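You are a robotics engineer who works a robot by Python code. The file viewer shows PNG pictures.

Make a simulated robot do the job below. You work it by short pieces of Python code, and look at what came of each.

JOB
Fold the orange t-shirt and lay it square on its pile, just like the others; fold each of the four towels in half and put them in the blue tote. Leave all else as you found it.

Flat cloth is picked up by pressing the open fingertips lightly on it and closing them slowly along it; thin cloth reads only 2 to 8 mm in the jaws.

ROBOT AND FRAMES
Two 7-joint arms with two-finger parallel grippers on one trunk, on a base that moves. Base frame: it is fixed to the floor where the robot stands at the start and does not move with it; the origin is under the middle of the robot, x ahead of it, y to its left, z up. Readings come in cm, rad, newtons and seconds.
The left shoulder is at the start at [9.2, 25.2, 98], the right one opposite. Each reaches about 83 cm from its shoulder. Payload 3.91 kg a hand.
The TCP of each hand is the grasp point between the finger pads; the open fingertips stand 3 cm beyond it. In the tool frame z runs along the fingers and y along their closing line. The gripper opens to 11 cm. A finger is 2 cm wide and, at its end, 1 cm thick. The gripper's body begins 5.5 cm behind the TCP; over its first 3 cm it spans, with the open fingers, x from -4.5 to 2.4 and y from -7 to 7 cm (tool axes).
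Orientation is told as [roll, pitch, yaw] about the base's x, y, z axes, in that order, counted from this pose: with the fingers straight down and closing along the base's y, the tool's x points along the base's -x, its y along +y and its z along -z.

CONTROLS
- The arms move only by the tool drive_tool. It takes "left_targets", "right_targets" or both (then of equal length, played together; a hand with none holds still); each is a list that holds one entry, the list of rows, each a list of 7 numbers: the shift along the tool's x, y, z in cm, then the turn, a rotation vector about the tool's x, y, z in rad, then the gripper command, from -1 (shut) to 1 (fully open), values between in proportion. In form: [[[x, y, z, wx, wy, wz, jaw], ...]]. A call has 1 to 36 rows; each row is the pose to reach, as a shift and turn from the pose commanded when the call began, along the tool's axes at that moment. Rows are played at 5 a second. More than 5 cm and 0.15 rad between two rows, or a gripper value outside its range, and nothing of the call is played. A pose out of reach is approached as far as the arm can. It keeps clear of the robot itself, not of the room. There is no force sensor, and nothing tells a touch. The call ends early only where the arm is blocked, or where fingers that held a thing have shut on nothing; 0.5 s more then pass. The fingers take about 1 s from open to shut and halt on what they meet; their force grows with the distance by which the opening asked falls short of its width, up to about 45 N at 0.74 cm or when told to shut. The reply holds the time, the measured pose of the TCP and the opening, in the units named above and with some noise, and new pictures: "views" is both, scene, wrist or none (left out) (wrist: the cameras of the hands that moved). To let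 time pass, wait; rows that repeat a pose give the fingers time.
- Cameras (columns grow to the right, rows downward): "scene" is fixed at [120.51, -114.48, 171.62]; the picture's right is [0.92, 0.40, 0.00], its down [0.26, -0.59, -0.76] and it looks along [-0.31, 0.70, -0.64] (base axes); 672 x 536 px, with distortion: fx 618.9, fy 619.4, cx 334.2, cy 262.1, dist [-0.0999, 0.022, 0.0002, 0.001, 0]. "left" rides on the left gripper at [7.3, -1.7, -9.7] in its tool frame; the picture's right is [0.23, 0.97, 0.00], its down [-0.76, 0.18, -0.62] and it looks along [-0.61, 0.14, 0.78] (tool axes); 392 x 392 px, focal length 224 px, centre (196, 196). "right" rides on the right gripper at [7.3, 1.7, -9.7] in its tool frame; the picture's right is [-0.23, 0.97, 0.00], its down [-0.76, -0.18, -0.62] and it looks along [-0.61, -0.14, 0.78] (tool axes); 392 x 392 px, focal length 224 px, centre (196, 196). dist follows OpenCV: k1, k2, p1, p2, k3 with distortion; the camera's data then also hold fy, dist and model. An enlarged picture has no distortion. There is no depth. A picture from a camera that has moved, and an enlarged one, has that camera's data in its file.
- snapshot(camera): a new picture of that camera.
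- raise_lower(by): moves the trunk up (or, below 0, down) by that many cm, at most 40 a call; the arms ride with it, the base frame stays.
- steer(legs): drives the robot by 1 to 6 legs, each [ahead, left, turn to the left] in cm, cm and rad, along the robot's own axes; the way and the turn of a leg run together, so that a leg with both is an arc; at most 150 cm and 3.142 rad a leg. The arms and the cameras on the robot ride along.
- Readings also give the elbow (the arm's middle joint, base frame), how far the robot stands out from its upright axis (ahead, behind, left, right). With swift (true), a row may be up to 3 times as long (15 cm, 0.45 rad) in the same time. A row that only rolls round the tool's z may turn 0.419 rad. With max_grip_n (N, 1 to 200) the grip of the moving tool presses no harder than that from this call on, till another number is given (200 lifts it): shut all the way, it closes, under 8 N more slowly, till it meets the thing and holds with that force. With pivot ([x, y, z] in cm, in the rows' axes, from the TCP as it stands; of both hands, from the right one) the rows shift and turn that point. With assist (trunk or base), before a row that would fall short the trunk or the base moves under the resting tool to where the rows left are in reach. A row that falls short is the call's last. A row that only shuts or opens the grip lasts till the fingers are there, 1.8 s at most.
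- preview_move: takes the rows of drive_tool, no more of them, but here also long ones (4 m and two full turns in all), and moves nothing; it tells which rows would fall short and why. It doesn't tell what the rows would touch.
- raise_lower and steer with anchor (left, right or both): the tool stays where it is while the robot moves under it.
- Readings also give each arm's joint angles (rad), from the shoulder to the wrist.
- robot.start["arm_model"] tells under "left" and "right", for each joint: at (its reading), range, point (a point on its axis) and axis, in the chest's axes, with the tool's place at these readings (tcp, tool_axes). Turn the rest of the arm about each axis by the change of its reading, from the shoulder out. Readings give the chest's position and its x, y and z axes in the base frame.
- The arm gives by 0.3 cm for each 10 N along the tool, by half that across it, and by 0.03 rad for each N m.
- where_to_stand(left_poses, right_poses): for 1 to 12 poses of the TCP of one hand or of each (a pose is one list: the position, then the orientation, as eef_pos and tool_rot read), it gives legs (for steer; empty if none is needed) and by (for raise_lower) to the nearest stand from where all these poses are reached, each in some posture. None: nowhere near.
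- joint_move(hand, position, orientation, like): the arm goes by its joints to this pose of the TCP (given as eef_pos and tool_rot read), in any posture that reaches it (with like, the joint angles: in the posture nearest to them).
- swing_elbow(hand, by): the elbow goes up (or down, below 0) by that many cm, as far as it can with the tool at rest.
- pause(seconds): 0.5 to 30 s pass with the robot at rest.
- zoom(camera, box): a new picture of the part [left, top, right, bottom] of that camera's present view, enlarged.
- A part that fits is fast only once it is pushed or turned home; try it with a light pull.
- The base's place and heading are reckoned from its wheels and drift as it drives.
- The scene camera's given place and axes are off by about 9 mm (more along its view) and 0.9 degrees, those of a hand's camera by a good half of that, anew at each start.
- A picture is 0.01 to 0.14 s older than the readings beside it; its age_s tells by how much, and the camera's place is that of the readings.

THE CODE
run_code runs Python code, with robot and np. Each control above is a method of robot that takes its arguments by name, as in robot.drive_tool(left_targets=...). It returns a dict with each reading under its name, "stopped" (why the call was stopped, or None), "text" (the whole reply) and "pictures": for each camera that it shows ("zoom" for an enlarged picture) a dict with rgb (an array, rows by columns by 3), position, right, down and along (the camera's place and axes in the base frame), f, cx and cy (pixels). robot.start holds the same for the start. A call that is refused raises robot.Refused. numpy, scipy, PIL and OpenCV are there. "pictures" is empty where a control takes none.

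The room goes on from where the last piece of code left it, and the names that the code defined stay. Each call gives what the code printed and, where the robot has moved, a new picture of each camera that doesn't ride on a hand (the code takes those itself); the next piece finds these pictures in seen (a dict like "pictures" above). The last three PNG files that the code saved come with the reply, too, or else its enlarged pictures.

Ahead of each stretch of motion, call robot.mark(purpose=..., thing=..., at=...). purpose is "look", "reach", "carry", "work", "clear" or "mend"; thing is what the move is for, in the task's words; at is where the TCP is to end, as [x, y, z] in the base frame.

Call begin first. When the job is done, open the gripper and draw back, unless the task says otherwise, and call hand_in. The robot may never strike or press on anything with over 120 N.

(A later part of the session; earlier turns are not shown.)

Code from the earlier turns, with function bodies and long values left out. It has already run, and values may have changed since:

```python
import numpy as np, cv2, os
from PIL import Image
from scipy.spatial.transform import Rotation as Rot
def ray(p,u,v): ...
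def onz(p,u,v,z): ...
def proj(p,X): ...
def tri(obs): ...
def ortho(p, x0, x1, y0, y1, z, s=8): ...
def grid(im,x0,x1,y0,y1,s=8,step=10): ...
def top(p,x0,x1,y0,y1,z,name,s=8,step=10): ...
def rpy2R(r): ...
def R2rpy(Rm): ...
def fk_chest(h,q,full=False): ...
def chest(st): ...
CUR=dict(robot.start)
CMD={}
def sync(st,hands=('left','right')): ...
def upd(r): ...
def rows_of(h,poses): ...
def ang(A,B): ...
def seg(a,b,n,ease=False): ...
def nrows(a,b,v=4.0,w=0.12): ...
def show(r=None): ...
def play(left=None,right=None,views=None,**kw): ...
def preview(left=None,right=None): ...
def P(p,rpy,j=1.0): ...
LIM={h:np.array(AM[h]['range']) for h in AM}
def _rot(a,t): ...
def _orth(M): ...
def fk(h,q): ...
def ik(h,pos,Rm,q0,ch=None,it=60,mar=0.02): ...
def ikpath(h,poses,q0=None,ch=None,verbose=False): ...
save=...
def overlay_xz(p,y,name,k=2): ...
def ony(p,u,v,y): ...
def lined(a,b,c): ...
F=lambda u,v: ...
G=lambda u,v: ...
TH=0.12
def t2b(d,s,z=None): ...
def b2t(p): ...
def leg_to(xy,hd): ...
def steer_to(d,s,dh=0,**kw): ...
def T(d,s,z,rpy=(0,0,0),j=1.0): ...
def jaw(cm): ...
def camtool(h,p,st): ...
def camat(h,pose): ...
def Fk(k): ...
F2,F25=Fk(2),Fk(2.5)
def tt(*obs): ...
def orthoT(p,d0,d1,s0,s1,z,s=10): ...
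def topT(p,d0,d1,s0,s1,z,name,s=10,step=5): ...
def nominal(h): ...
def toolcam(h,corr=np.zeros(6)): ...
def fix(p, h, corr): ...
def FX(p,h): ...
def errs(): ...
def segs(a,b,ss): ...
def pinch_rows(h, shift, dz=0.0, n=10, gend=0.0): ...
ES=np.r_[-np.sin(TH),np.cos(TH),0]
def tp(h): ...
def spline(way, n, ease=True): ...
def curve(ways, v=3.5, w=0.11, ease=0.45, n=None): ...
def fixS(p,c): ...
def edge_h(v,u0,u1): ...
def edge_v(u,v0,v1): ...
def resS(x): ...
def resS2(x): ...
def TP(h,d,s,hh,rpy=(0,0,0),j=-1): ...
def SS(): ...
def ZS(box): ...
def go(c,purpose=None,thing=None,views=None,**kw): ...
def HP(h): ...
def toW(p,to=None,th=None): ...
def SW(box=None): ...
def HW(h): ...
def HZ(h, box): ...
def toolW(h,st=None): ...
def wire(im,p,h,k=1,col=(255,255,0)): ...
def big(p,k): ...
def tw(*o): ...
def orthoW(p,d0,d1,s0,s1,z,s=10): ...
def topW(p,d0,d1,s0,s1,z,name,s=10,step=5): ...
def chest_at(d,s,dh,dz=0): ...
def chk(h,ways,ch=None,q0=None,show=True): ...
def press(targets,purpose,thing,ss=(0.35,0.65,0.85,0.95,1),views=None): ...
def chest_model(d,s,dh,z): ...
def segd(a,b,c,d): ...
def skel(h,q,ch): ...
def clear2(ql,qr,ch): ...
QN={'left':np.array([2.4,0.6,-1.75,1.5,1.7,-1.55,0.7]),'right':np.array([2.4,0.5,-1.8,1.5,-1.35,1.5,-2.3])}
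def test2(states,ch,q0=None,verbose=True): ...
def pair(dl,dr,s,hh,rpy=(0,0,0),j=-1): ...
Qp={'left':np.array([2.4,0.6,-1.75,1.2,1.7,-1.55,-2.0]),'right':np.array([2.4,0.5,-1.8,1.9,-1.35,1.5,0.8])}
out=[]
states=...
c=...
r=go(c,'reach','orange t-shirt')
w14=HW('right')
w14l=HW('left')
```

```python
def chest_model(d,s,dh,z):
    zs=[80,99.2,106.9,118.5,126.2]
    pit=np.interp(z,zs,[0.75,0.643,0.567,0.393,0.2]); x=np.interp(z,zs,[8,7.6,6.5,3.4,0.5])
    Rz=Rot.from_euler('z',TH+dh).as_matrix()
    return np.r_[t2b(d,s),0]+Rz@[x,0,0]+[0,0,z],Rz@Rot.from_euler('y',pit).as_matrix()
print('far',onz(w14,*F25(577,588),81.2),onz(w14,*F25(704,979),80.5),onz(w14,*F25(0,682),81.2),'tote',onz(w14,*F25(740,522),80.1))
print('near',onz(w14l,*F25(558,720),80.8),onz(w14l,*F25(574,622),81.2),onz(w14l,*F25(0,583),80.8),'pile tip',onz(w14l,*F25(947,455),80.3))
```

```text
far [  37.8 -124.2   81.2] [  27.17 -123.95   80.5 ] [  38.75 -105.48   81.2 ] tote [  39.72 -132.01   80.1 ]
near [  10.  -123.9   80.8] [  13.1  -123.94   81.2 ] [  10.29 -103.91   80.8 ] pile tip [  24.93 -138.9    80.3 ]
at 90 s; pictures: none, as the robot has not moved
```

```python
r=press({'left':TP('left',11.9,-121.3,-0.05,(0,0,0),jaw(4.2)),'right':TP('right',36.1,-121.3,-0.05,(0,0,0),jaw(4.2))},'reach','orange t-shirt')
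def pinch(shifts,want=0.3,n=7,gend=0.0):
    c={}
    for h,sh in shifts.items():
        e=CUR[h+'_eef_pos'][2]-CMD[h][0][2]
        dz=0.0 if want is None else float(np.clip(e-want,-0.3,0.8))
        if abs(dz)<0.08: dz=0.0
        c[h]=pinch_rows(h,sh,dz,n,gend)
    r=play(**c); print(errs()); return r
r=pinch({'left':1.6*ES,'right':1.6*ES})
save(HW('right'),'a.png',2);save(HW('left'),'b.png',2)
```

```text
{'left': [-0.01, 0.04, 0.36, 4.08], 'right': [0.11, 0.07, 0.47, 4.11]}
{'left': [-0.02, -0.13, 0.43, 0.82], 'right': [0.11, -0.02, 0.36, 0.37]}
at 94 s; pictures: scene, a.png, b.png
```

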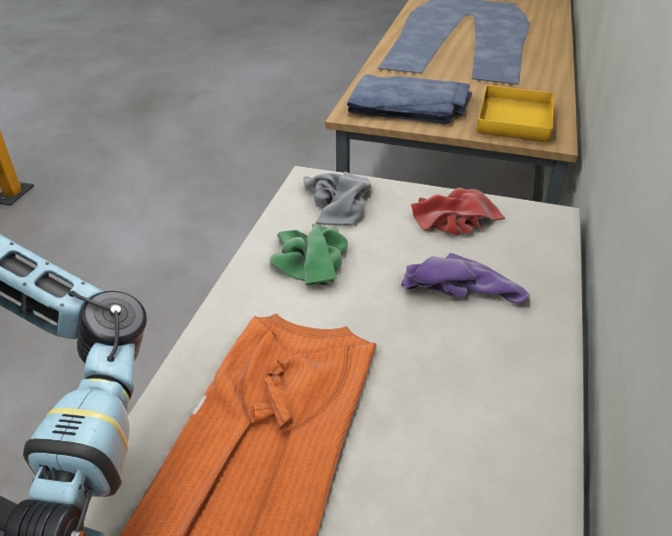

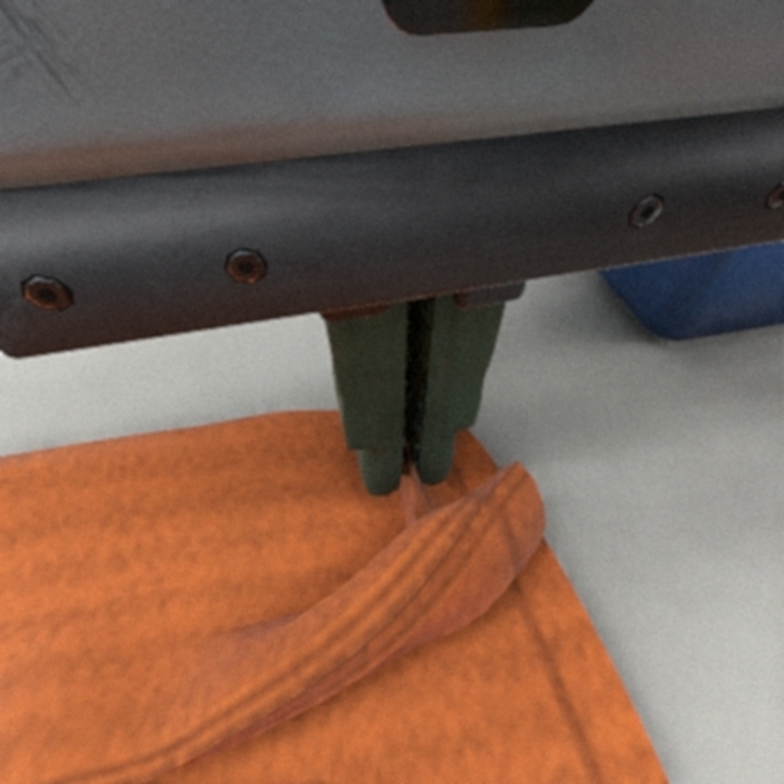

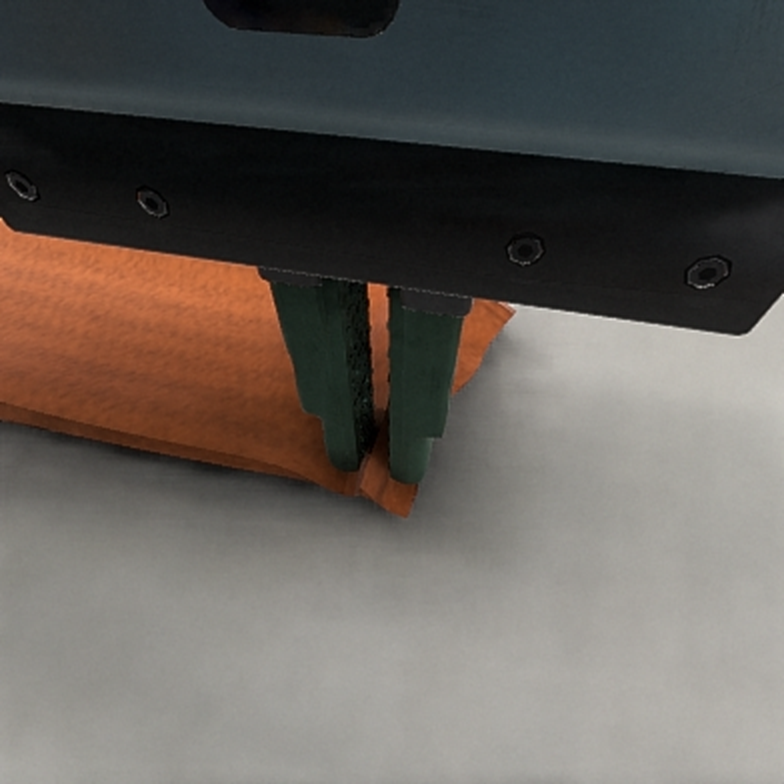

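```python
qq={h:np.array(CUR[h+'_joint angles']) for h in('left','right')}
print(test2([pair(11.9,36.1,-119.7,0),pair(11.9,36.1,-106,18),pair(11.9,36.1,-94,0)],chest(CUR),qq)[:3])
ways=[pair(11.9,36.1,-118.5,3.5),pair(11.8,36.2,-113,11),pair(11.8,36.2,-106,18)]
def two(ways): return {'left':[w[0] for w in ways],'right':[w[1] for w in ways]}
r=go(curve(two(ways),v=2.8,ease=0.5),'work','orange t-shirt')
save(HW('right'),'a.png',2);save(HW('left'),'b.png',2); z15=SW([100,290,500,536]); topW(z15,0,65,-115,-45,80.8,'c.png',s=15)
```

```text
0 err 0.00 clear 8.7 [ 1.55 -0.26 -1.7   1.49  1.17 -1.52  1.39] [ 1.97  0.71 -2.05  1.57 -1.56  1.09 -1.89]
1 err 0.00 clear 8.7 [ 1.95  0.13 -1.49  1.9   1.59 -1.65  1.38] [ 2.2   0.4  -1.88  1.35 -1.31  1.42 -1.85]
2 err 0.00 clear 7.2 [ 1.69  0.44 -1.75  1.9   1.24 -1.38  1.12] [ 1.79 -0.13 -1.92  0.53 -1.37  1.26 -2.09]
(np.float64(0.0015115519800068828), np.float64(7.201917448624354), np.float64(0.07774560699121974))
{'left': [-0.02, -0.0, 0.12, 0.75], 'right': [-0.05, 0.07, 0.12, 0.37]}
at 97 s; pictures: scene, a.png, b.png, c.png
```

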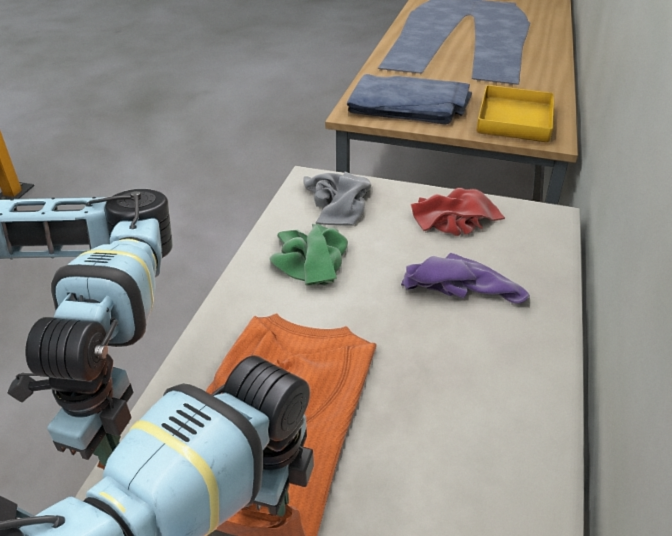

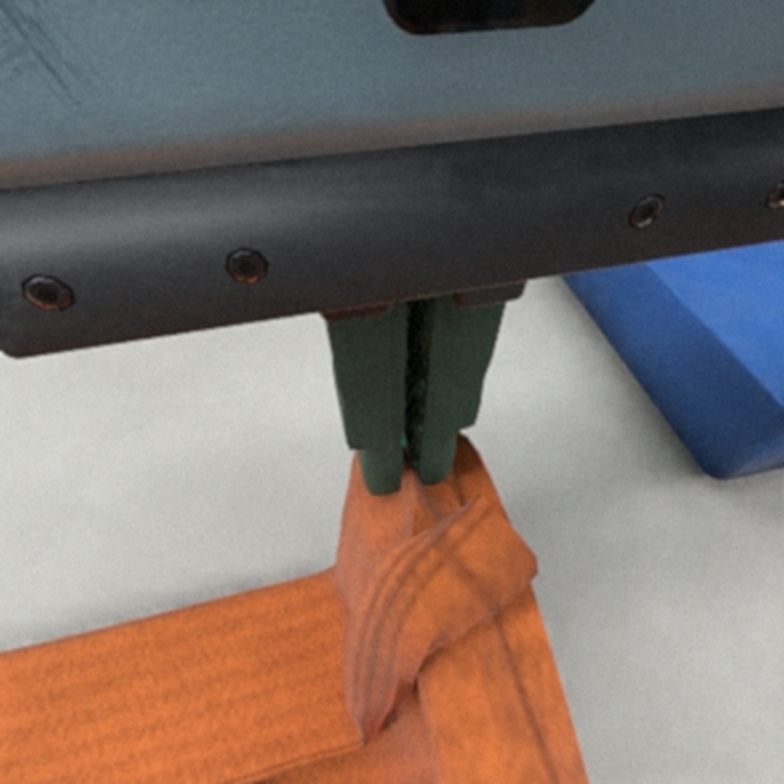

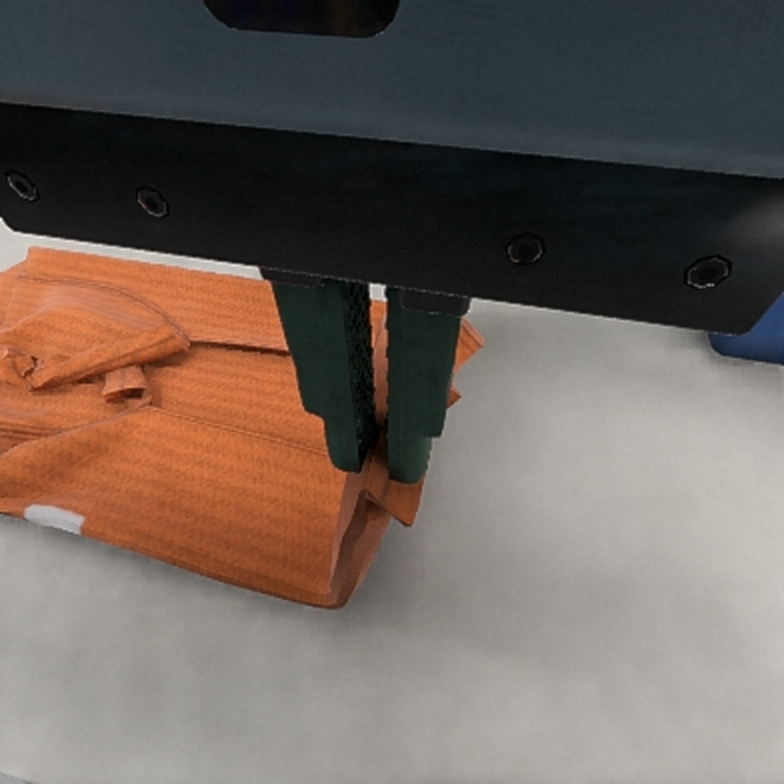

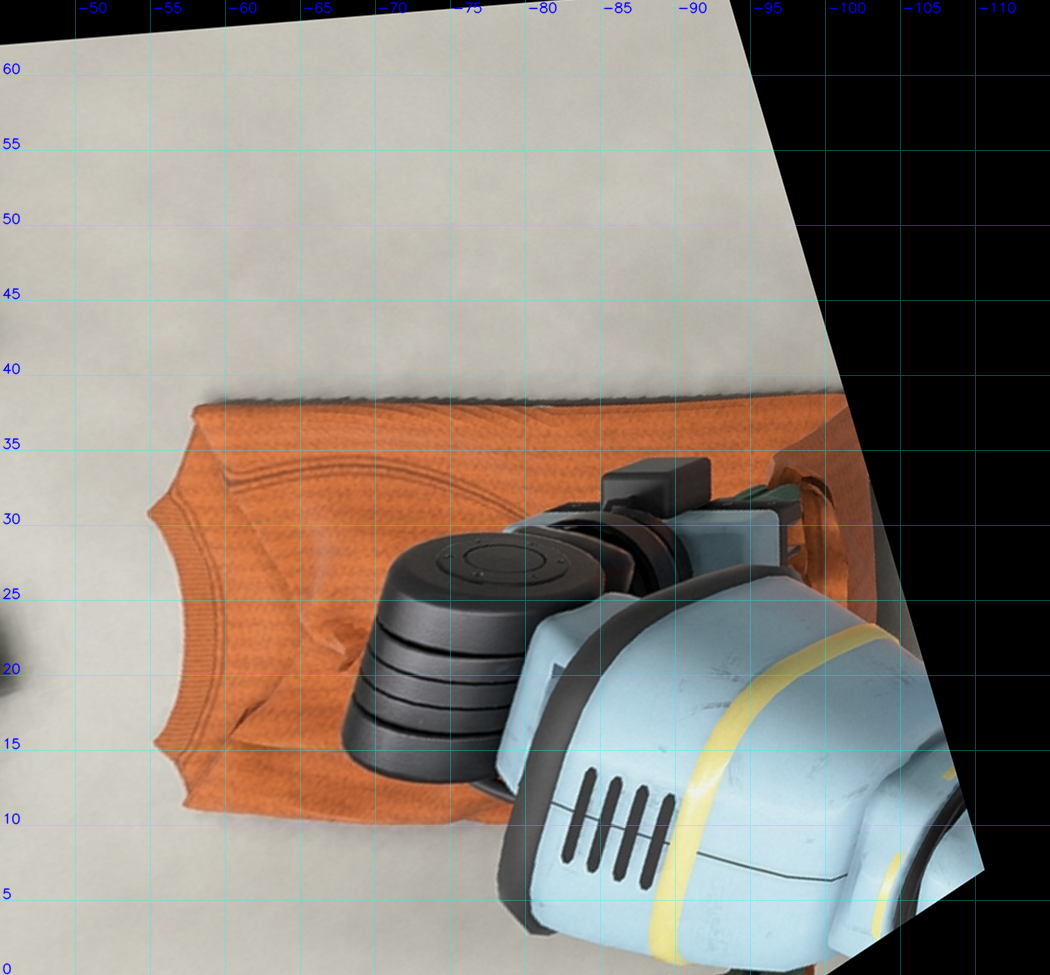

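```python
robot.mark(purpose='work',thing='orange t-shirt',at=list(map(float,t2b(36.2,-73,101.4))))
r=steer_to(-22.2,-82.9,0.393); print(tp('left'),tp('right'),errs())
w16=HW('right');w16l=HW('left');save(w16,'a.png',2);save(w16l,'b.png',2); z16=SW([130,230,450,500]); im=big(z16,1.6); wire(im,z16,'left',1.6);wire(im,z16,'right',1.6); Image.fromarray(im).save('c.png')
```

```text
base in table frame [-21.99 -82.53] 0.392
[ 11.76 -72.58 101.25] [ 36.15 -72.51 101.47] {'left': [0.0, 0.0, 0.0, 0.71], 'right': [0.0, 0.0, 0.0, 0.37]}
at 101 s; pictures: scene, a.png, b.png, c.png
```

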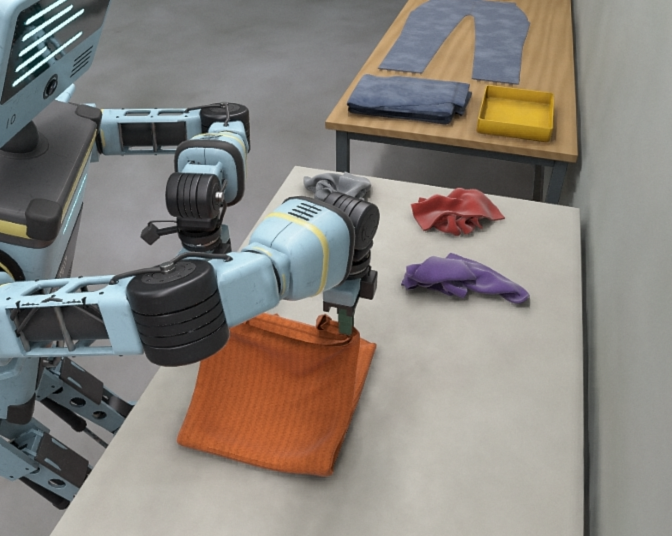

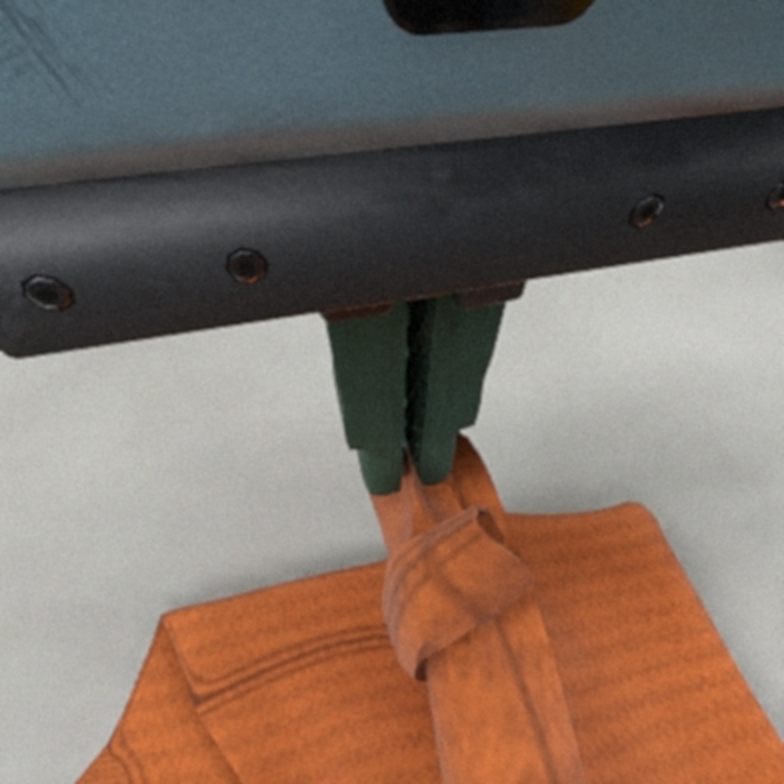

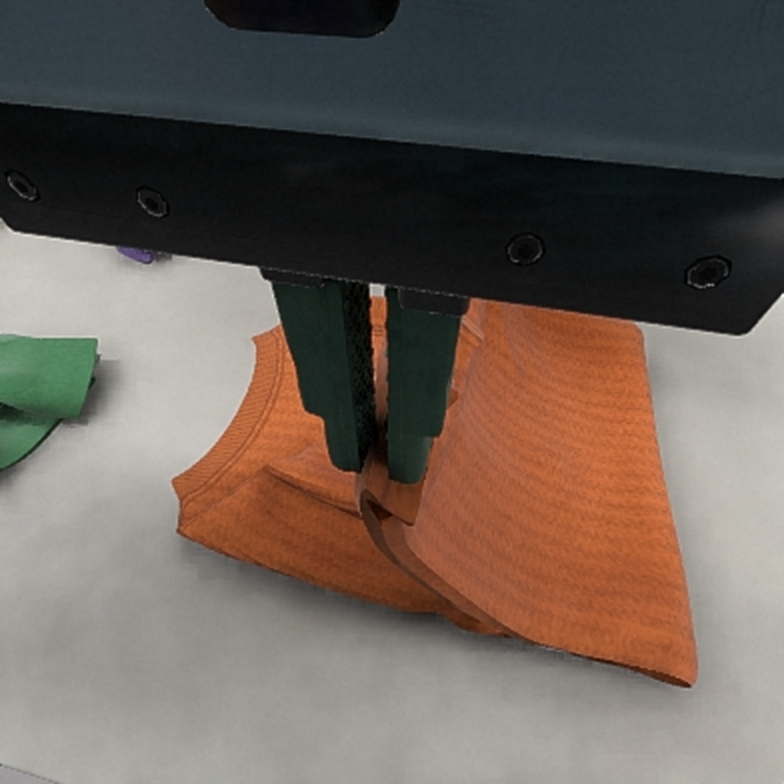

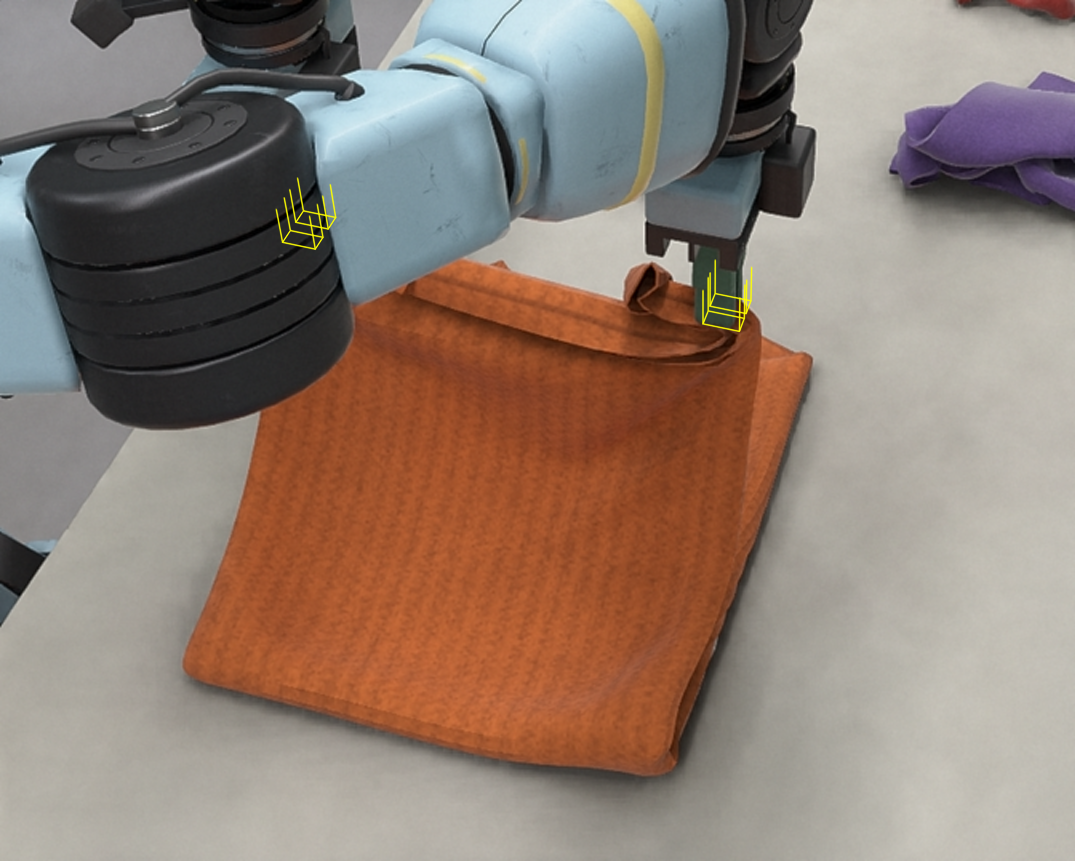

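```python
print('L: corner',onz(w16l,*F2(178,532),80.6),'tip',onz(w16l,*F2(171,482),80.4),'fold',onz(w16l,*F2(696,683),81),onz(w16l,*F2(640,328),81))
print('R: corner',onz(w16,*F2(164,612),80.9),'fold',onz(w16,*F2(648,506),81.2),onz(w16,*F2(783,735),81.2))
print('S: corner',onz(z16,811/1.6,356/1.6,80.9),'fold',onz(z16,185/1.6,668/1.6,81),onz(z16,672/1.6,768/1.6,81))
```

```text
L: corner [ 12.38 -57.88  80.6 ] tip [ 15.75 -55.36  80.4 ] fold [ 10.81 -90.48  81.  ] [ 39.93 -90.74  81.  ]
R: corner [ 38.81 -58.57  80.9 ] fold [ 38.28 -91.26  81.2 ] [ 25.23 -90.83  81.2 ]
S: corner [ 37.86 -58.1   80.9 ] fold [ 10.23 -90.6   81.  ] [ 37.81 -88.93  81.  ]
at 101 s; pictures: none, as the robot has not moved
```

```python
wl=[TP('left',12.6,-67,11),TP('left',13.2,-63.6,4.8),TP('left',13.3,-62.6,1.7)]
wr=[TP('right',36.7,-67.3,11,(0,-0.08,0)),TP('right',37,-64,4.8,(0,-0.17,0)),TP('right',37,-63.1,1.8,(0,-0.22,0))]
qq={h:np.array(CUR[h+'_joint angles']) for h in('left','right')}
print(test2([(wl[-1],wr[-1]),(TP('left',13.3,-60.5,0.5,(-0.13,0,0)),TP('right',37,-61,0.5,(-0.13,-0.3,0))),(TP('left',13.3,-62,0.5,(-0.25,0,0)),TP('right',37,-62.5,0.5,(-0.25,-0.3,0)))],chest(CUR),qq)[:3])
print(b2t(TP('left',0,0,0,(-0.25,0,0))[0]))
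r=go(curve({'left':wl,'right':wr},v=2.6,ease=0.6),'work','orange t-shirt')
w17=HW('right');w17l=HW('left');save(w17,'a.png',2.5);save(w17l,'b.png',2.5); z17=SW([130,230,450,500]); save(z17,'c.png',1.6,False)
```

```text
0 err 0.00 clear 5.1 [ 1.65  0.38 -1.64  1.86  1.24 -1.48  1.11] [ 1.95  0.05 -2.06  1.04 -1.56  1.1  -1.7 ]
1 err 0.00 clear 3.2 [ 1.6   0.5  -1.61  1.86  1.28 -1.36  0.98] [ 1.87 -0.13 -2.06  0.78 -1.63  1.23 -1.72]
2 err 0.00 clear 3.1 [ 1.57  0.52 -1.57  1.85  1.33 -1.28  0.92] [ 1.83 -0.19 -2.04  0.66 -1.66  1.35 -1.77]
(np.float64(0.00013591262167488027), np.float64(3.0638562357042396), np.float64(0.21096241007394917))
[ 0.    0.74 83.06]
{'left': [0.03, -0.04, 0.11, 0.75], 'right': [-0.02, -0.1, 0.05, 0.37]}
at 103 s; pictures: scene, a.png, b.png, c.png
```

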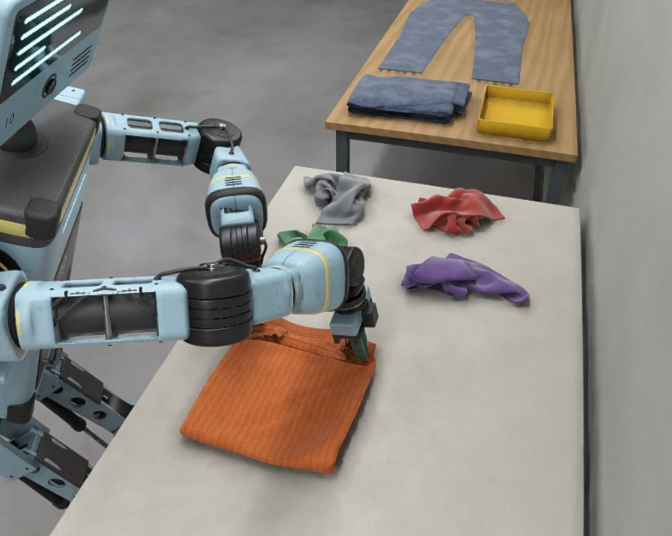

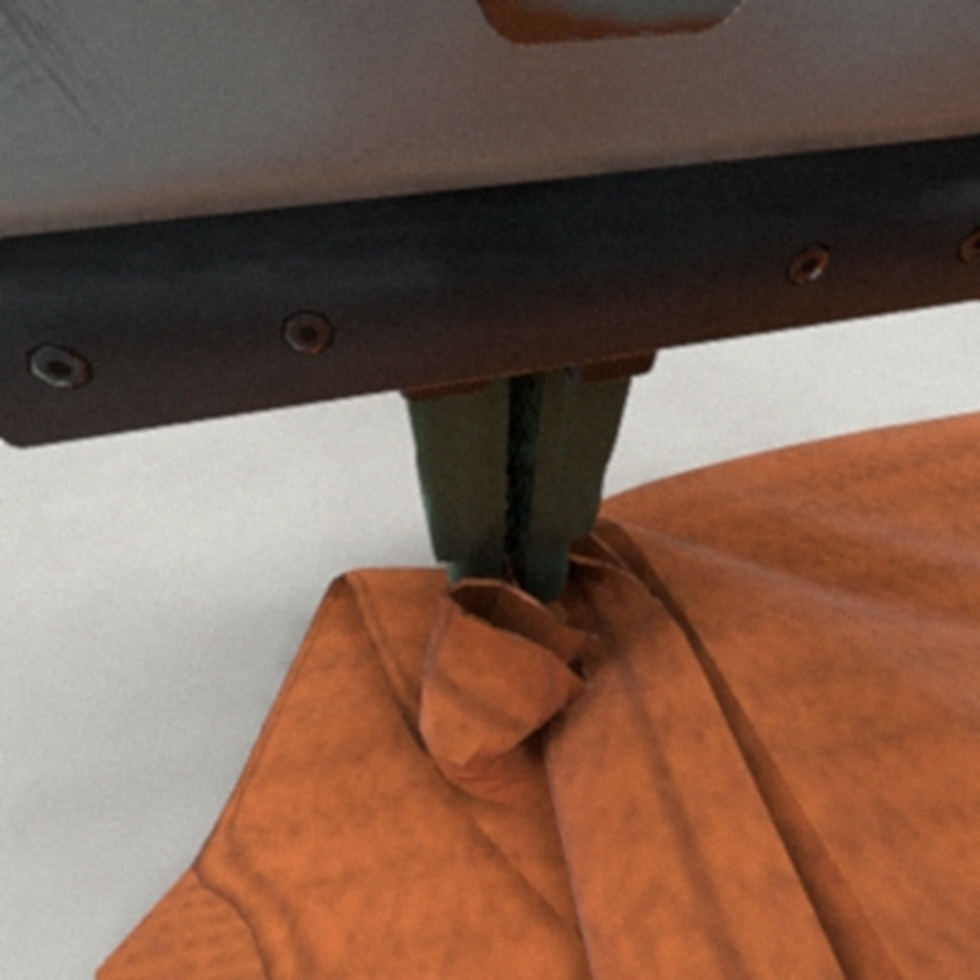

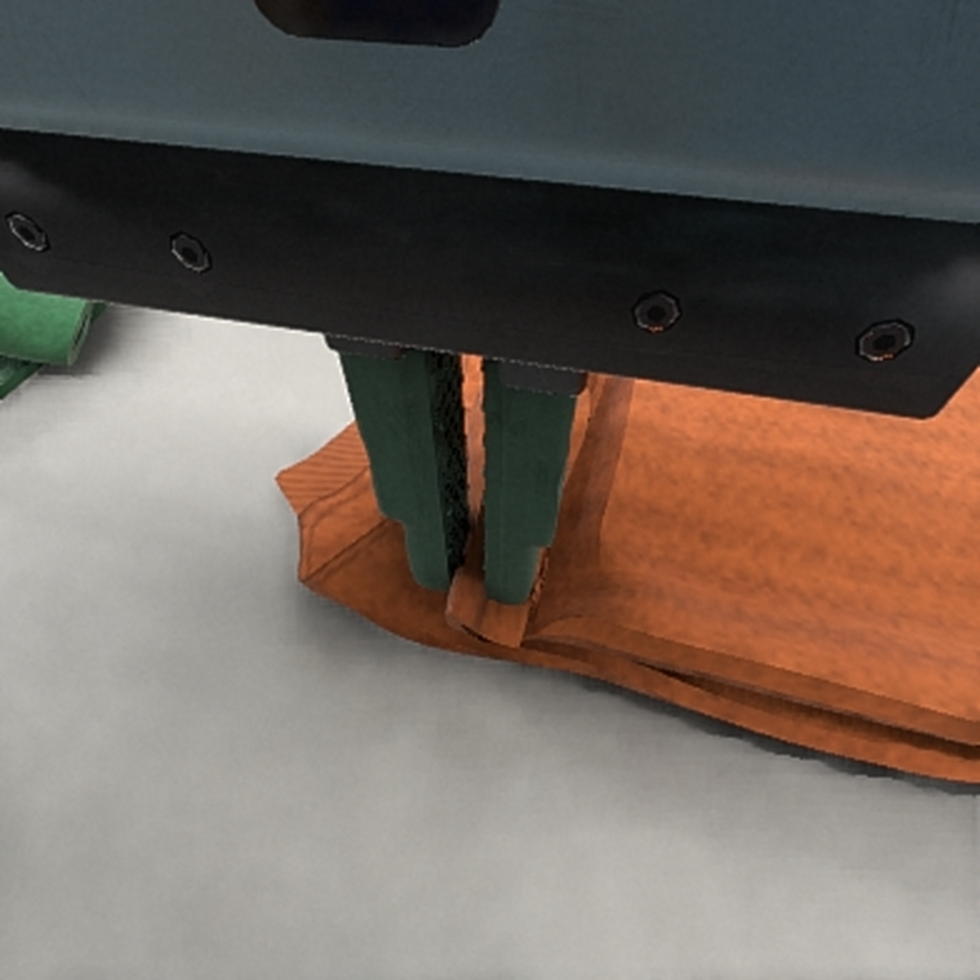

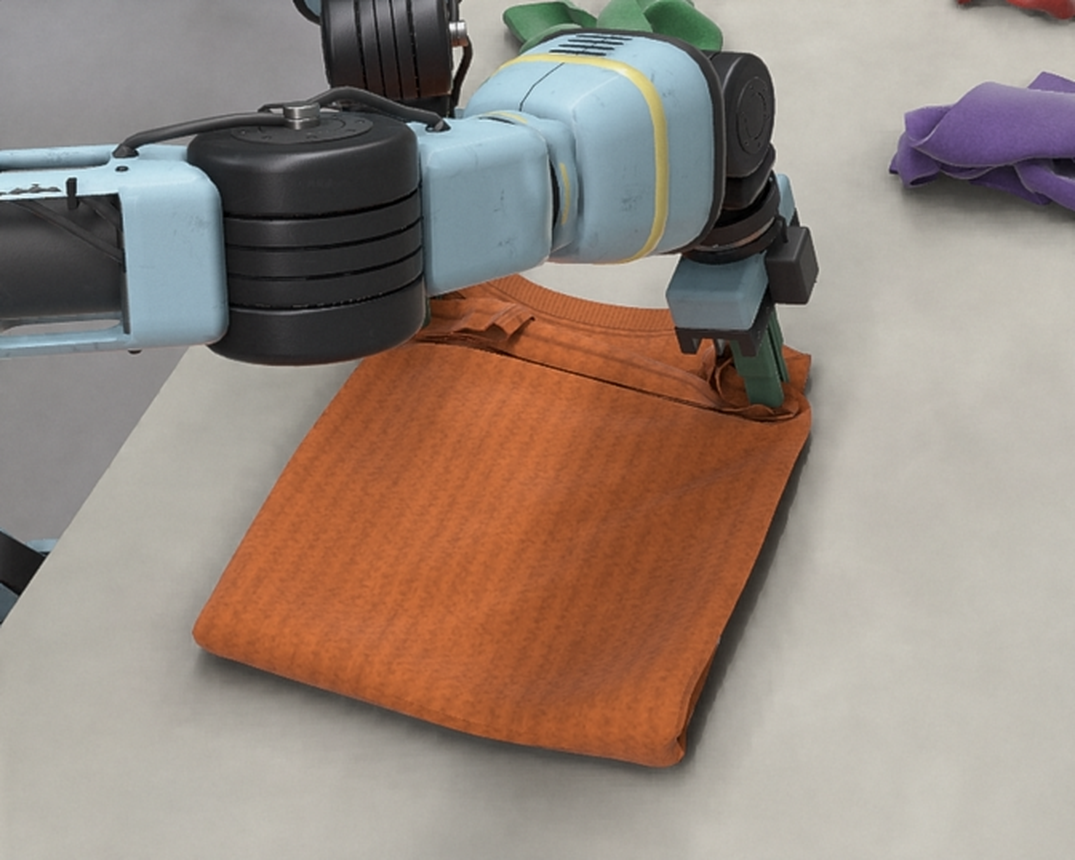

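```python
print('L',[onz(w17l,*F25(u,v),80.6) for u,v in((299,580),(300,512),(275,479),(420,645),(600,676))])
print('R',[onz(w17,*F25(u,v),80.8) for u,v in((343,572),(275,705),(195,865),(96,975),(440,568))])
print('fold',[onz(z17,u/1.6,v/1.6,81.3) for u,v in((192,636),(430,720),(678,758))])
save(SW([320,320,400,400]),'a.png',1.3,False)
```

```text
L [array([ 12.25, -57.81,  80.6 ]), array([ 14.39, -56.86,  80.6 ]), array([ 15.41, -55.56,  80.6 ]), array([ 11.19, -61.59,  80.6 ]), array([ 11.39, -66.14,  80.6 ])]
R [array([ 39.62, -58.96,  80.8 ]), array([ 35.72, -57.29,  80.8 ]), array([ 32.66, -56.01,  80.8 ]), array([ 31.34, -54.65,  80.8 ]), array([ 39.01, -61.75,  80.8 ])]
fold [array([  9.76, -88.79,  81.3 ]), array([ 24.58, -90.01,  81.3 ]), array([ 38.  , -88.46,  81.3 ])]
at 103 s; pictures: a.png
```

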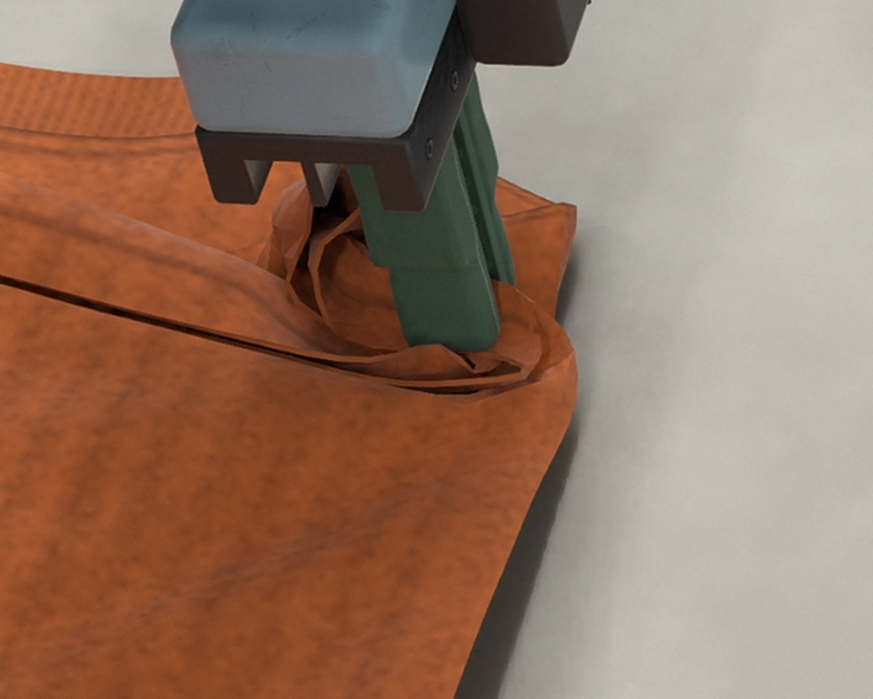

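```python
def boxd(Pts,lo,hi):
    return np.linalg.norm(np.maximum(np.maximum(np.array(lo)-Pts,Pts-np.array(hi)),0),axis=1).min()
def bodyclear(h,q):
    I=(np.zeros(3),np.eye(3)); m=99; t=np.linspace(0,1,6)[:,None]
    for a,b,r_ in skel(h,q,I):
        Pts=a+(b-a)*t
        m=min(m,boxd(Pts,(-13,-16,-35),(13,16,10))-r_,boxd(Pts,(-4,-15,12),(6,15,36))-r_)
    return m
def test3(states,chs,q0=None,verbose=False):
    q=dict(q0 or QN); tot=0; mc=99; mm=9; mb=99
    if isinstance(chs,tuple): chs=[chs]*len(states)
    for i,(l,r_) in enumerate(states):
        ch=chs[i]
        n=1 if i==0 else max(nrows(states[i-1][0],l,8,0.3),nrows(states[i-1][1],r_,8,0.3))
        L_=[l] if i==0 else seg(states[i-1][0],l,n); R_=[r_] if i==0 else seg(states[i-1][1],r_,n)
        w=0;cl=99;bc=99
        for a,b in zip(L_,R_):
            for h,p in(('left',a),('right',b)):
                q[h],e,an,el=ik(h,p[0],p[1],q[h],ch,it=50 if i==0 else 20); w=max(w,e+20*an)
                mm=min(mm,q[h][3]-0.45,LIM[h][3,1]-q[h][3],2.007-abs(q[h][5]),q[h][1]+0.4); bc=min(bc,bodyclear(h,q[h]))
            cl=min(cl,clear2(q['left'],q['right'],ch))
        tot=max(tot,w); mc=min(mc,cl); mb=min(mb,bc)
        if verbose: print(i,'err %.2f clear %.1f body %.1f'%(w,cl,bc),q['left'],q['right'])
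    return tot,mc,mb,mm,q
print('ref (refused):',test3([pair(11.9,36,-121,6)],chest_model(-22.2,-115.7,0.393,106.7))[:4],' ref (ok):',test3([pair(11.9,36,-121,6)],chest_model(-22.2,-115.7,0.393,118.5))[:4])
PI=np.pi
states=[pair(31.5,7.5,-130,37,(0,0,-PI)),pair(31.5,7.5,-145,30,(0,0,-PI)),pair(31.5,7.5,-173,6,(0,0,-PI))]
out=[]
for z in(118.5,124):
  for d in(-17,-20,-23,-26):
    for s in range(-160,-115,4):
      for dh in(-0.3,-0.45,-0.6,-0.75,-0.9):
        e,cl,bc,mm,q=test3(states,chest_model(d,s,dh,z),Qp); out.append((round(e,2),round(cl,1),round(bc,1),round(mm,2),z,d,s,dh))
out.sort(key=lambda x:(x[0]>0.05,x[0] if x[0]>0.05 else -min(x[1]/25,x[2]/25,x[3])))
for o in out[:16]: print([float(x) for x in o])
```

```text
ref (refused): (np.float64(0.0020221705821923744), np.float64(8.602545279048968), np.float64(0.384132563066907), np.float64(0.06566397835034632))  ref (ok): (np.float64(5.072861319276146e-06), np.float64(8.602511149322495), np.float64(8.67098049735263), np.float64(0.08247869376539119))
[0.0, 8.5, -5.5, -0.09, 118.5, -20.0, -128.0, -0.9]
[0.0, 7.9, -5.8, 0.02, 118.5, -17.0, -140.0, -0.45]
[0.0, 8.5, -6.0, 0.02, 118.5, -17.0, -136.0, -0.6]
[0.0, 8.5, -6.0, 0.02, 118.5, -17.0, -128.0, -0.9]
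[0.0, 8.5, -6.2, 0.03, 118.5, -17.0, -132.0, -0.75]
[0.06, 7.8, -5.3, -0.26, 118.5, -20.0, -132.0, -0.75]
[0.44, 7.0, -5.6, 0.02, 118.5, -17.0, -144.0, -0.3]
[0.47, 7.2, -5.2, -0.34, 118.5, -20.0, -136.0, -0.6]
[1.4, 8.5, -6.5, 0.02, 118.5, -17.0, -136.0, -0.75]
[1.66, 7.9, -3.0, -0.31, 124.0, -17.0, -128.0, -0.9]
[1.76, 7.0, -4.7, -0.38, 118.5, -23.0, -132.0, -0.75]
[1.85, 7.8, -2.8, -0.34, 124.0, -17.0, -132.0, -0.75]
[1.89, 6.2, -2.6, 0.02, 118.5, -20.0, -144.0, -0.3]
[2.03, 7.6, -4.7, -0.34, 118.5, -23.0, -128.0, -0.9]
[2.1, 7.8, -1.5, -0.13, 124.0, -17.0, -140.0, -0.45]
[2.23, 8.5, -6.5, 0.02, 118.5, -17.0, -140.0, -0.6]
at 103 s; pictures: none, as the robot has not moved
```

```python
for z in(118.5,123):
 for d,dh in((-20,-0.6),(-20,-0.8),(-24,-0.6),(-24,-0.8)):
  print('z',z,'d',d,'dh',dh)
  for hh in(37,28,17,6):
    row=''
    for rel in range(-8,-56,-3):
        e,cl,bc,mm,q=test3([pair(31.5,7.5,rel,hh,(0,0,-PI))],chest_model(d,0,dh,z),Qp)
        row+=' %3d'%rel if (e<0.05 and cl>4 and bc>3 and mm>0.03) else '   .'
    print('  h',hh,row)
```

```text
z 118.5 d -20 dh -0.6
  h 37    . -11 -14 -17 -20 -23 -26 -29 -32   .   .   .   .   .   .   .
  h 28    . -11 -14 -17 -20 -23 -26 -29 -32 -35   .   .   .   .   .   .
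  h 17    . -11 -14 -17 -20 -23 -26 -29 -32 -35   .   .   .   .   .   .
  h 6   -8 -11 -14 -17 -20 -23 -26 -29 -32 -35   .   .   .   .   .   .
z 118.5 d -20 dh -0.8
  h 37    .   . -14 -17 -20 -23 -26 -29 -32 -35 -38   .   .   .   .   .
  h 28    .   . -14 -17 -20 -23 -26 -29 -32 -35 -38 -41   .   .   .   .
  h 17    .   . -14 -17 -20 -23 -26 -29 -32 -35 -38 -41   .   .   .   .
  h 6   -8 -11 -14 -17 -20 -23 -26 -29 -32 -35 -38 -41   .   .   .   .
z 118.5 d -24 dh -0.6
  h 37   -8 -11 -14 -17 -20 -23 -26 -29   .   .   .   .   .   .   .   .
  h 28   -8 -11 -14 -17 -20 -23 -26 -29 -32   .   .   .   .   .   .   .
  h 17   -8 -11 -14 -17 -20 -23 -26 -29 -32   .   .   .   .   .   .   .
  h 6   -8 -11 -14 -17 -20 -23 -26 -29 -32   .   .   .   .   .   .   .
z 118.5 d -24 dh -0.8
  h 37    . -11 -14 -17 -20 -23 -26 -29 -32 -35   .   .   .   .   .   .
  h 28   -8 -11 -14 -17 -20 -23 -26 -29 -32 -35 -38   .   .   .   .   .
  h 17    . -11 -14 -17 -20 -23 -26 -29 -32 -35 -38   .   .   .   .   .
  h 6   -8 -11 -14 -17 -20 -23 -26 -29 -32 -35 -38   .   .   .   .   .
z 123 d -20 dh -0.6
  h 37   -8 -11 -14 -17 -20 -23 -26 -29 -32   .   .   .   .   .   .   .
  h 28   -8 -11 -14 -17 -20 -23 -26 -29 -32   .   .   .   .   .   .   .
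  h 17   -8 -11 -14 -17 -20 -23 -26 -29 -32   .   .   .   .   .   .   .
  h 6   -8 -11 -14 -17 -20 -23 -26 -29 -32   .   .   .   .   .   .   .
z 123 d -20 dh -0.8
  h 37    . -11 -14 -17 -20 -23 -26 -29 -32 -35 -38   .   .   .   .   .
  h 28    . -11 -14 -17 -20 -23 -26 -29 -32 -35 -38   .   .   .   .   .
  h 17   -8 -11 -14 -17 -20 -23 -26 -29 -32 -35 -38   .   .   .   .   .
  h 6   -8 -11 -14 -17 -20 -23 -26 -29 -32 -35 -38   .   .   .   .   .
z 123 d -24 dh -0.6
  h 37   -8 -11 -14 -17 -20 -23 -26 -29   .   .   .   .   .   .   .   .
  h 28   -8 -11 -14 -17 -20 -23 -26 -29   .   .   .   .   .   .   .   .
  h 17   -8 -11 -14 -17 -20 -23 -26 -29   .   .   .   .   .   .   .   .
  h 6   -8 -11 -14 -17 -20 -23 -26 -29   .   .   .   .   .   .   .   .
z 123 d -24 dh -0.8
  h 37   -8 -11 -14 -17 -20 -23 -26 -29 -32 -35   .   .   .   .   .   .
  h 28   -8 -11 -14 -17 -20 -23 -26 -29 -32 -35   .   .   .   .   .   .
  h 17   -8 -11 -14 -17 -20 -23 -26 -29 -32 -35 -38   .   .   .   .   .
  h 6   -8 -11 -14 -17 -20 -23 -26 -29 -32 -35   .   .   .   .   .   .
at 103 s; pictures: none, as the robot has not moved
```

```python
wl=[TP('left',13.3,-62.0,1.8,(0,0,0),jaw(2.4)),TP('left',13.3,-61.5,6,(0,0,0),jaw(3.2)),TP('left',13.1,-74,9,(0.05,0,0),jaw(4.5)),TP('left',13,-87.5,6,(0.1,0,0),jaw(5))]
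wr=[TP('right',37,-62.5,1.9,(0,-0.22,0),jaw(2.4)),TP('right',37,-62,6.5,(0,-0.2,0),jaw(3.2)),TP('right',36.7,-74,9,(0.05,-0.1,0),jaw(4.5)),TP('right',36.4,-87.5,6,(0.1,0,0),jaw(5))]
c=curve({'left':wl,'right':wr},v=3.0,ease=0.35)
r=go(c,'reach','orange t-shirt')
w18=HW('right');w18l=HW('left');save(w18,'a.png',2.5);save(w18l,'b.png',2.5); z18=SW([130,230,450,500]); save(z18,'c.png',1.6,False)
```

```text
NOT MOVED: left hand would fall short: row 12 (row 12: the arm would meet the robot's body; short by 2.2 cm and 0.0 rad; no clear posture reaches the last pose from here; it does with the base -7.1 cm ahead and -7.1 to the left; it does with the tool turned by [-0.262, -0.035, 0.0] rad about the base axes; with assist the robot looks for a place from which the rows are in reach)
Traceback (most recent call last):
  File "code59", line 5, in <module>
    r=go(c,'reach','orange t-shirt')
  File "code27", line 7, in go
    print('NOT MOVED:',r['text']); raise RuntimeError('short')
                                   ^^^^^^^^^^^^^^^^^^^^^^^^^^^
RuntimeError: short
at 103 s; pictures: scene
```

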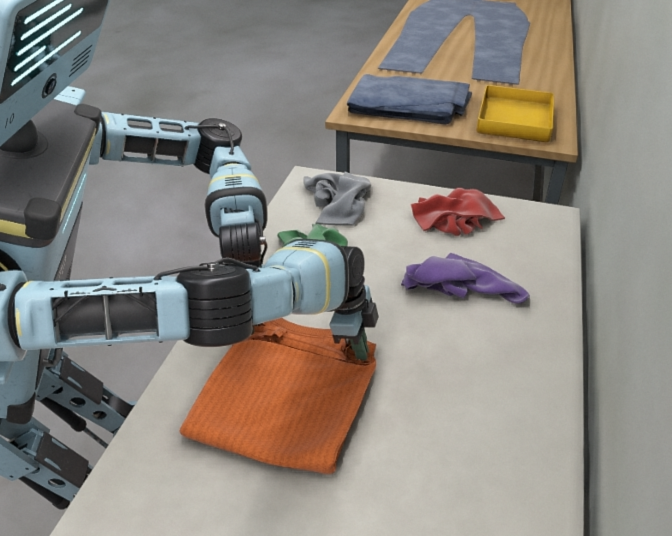

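```python
wl=[TP('left',13.3,-62.0,1.8,(0,0,0),jaw(2.4)),TP('left',13.3,-61.5,6,(0,0,0),jaw(3.2)),TP('left',13.1,-74,9,(0,0,0),jaw(4.5)),TP('left',13,-87.3,6,(0,0,0),jaw(5))]
c=curve({'left':wl,'right':wr},v=3.0,ease=0.35)
r=go(c,'reach','orange t-shirt')
w18=HW('right');w18l=HW('left');save(w18,'a.png',2.5);save(w18l,'b.png',2.5); z18=SW([130,230,450,500]); save(z18,'c.png',1.6,False)
```

```text
{'left': [0.02, -0.12, 0.01, 4.93], 'right': [-0.03, -0.1, -0.01, 5.07]}
at 106 s; pictures: scene, a.png, b.png, c.png
```

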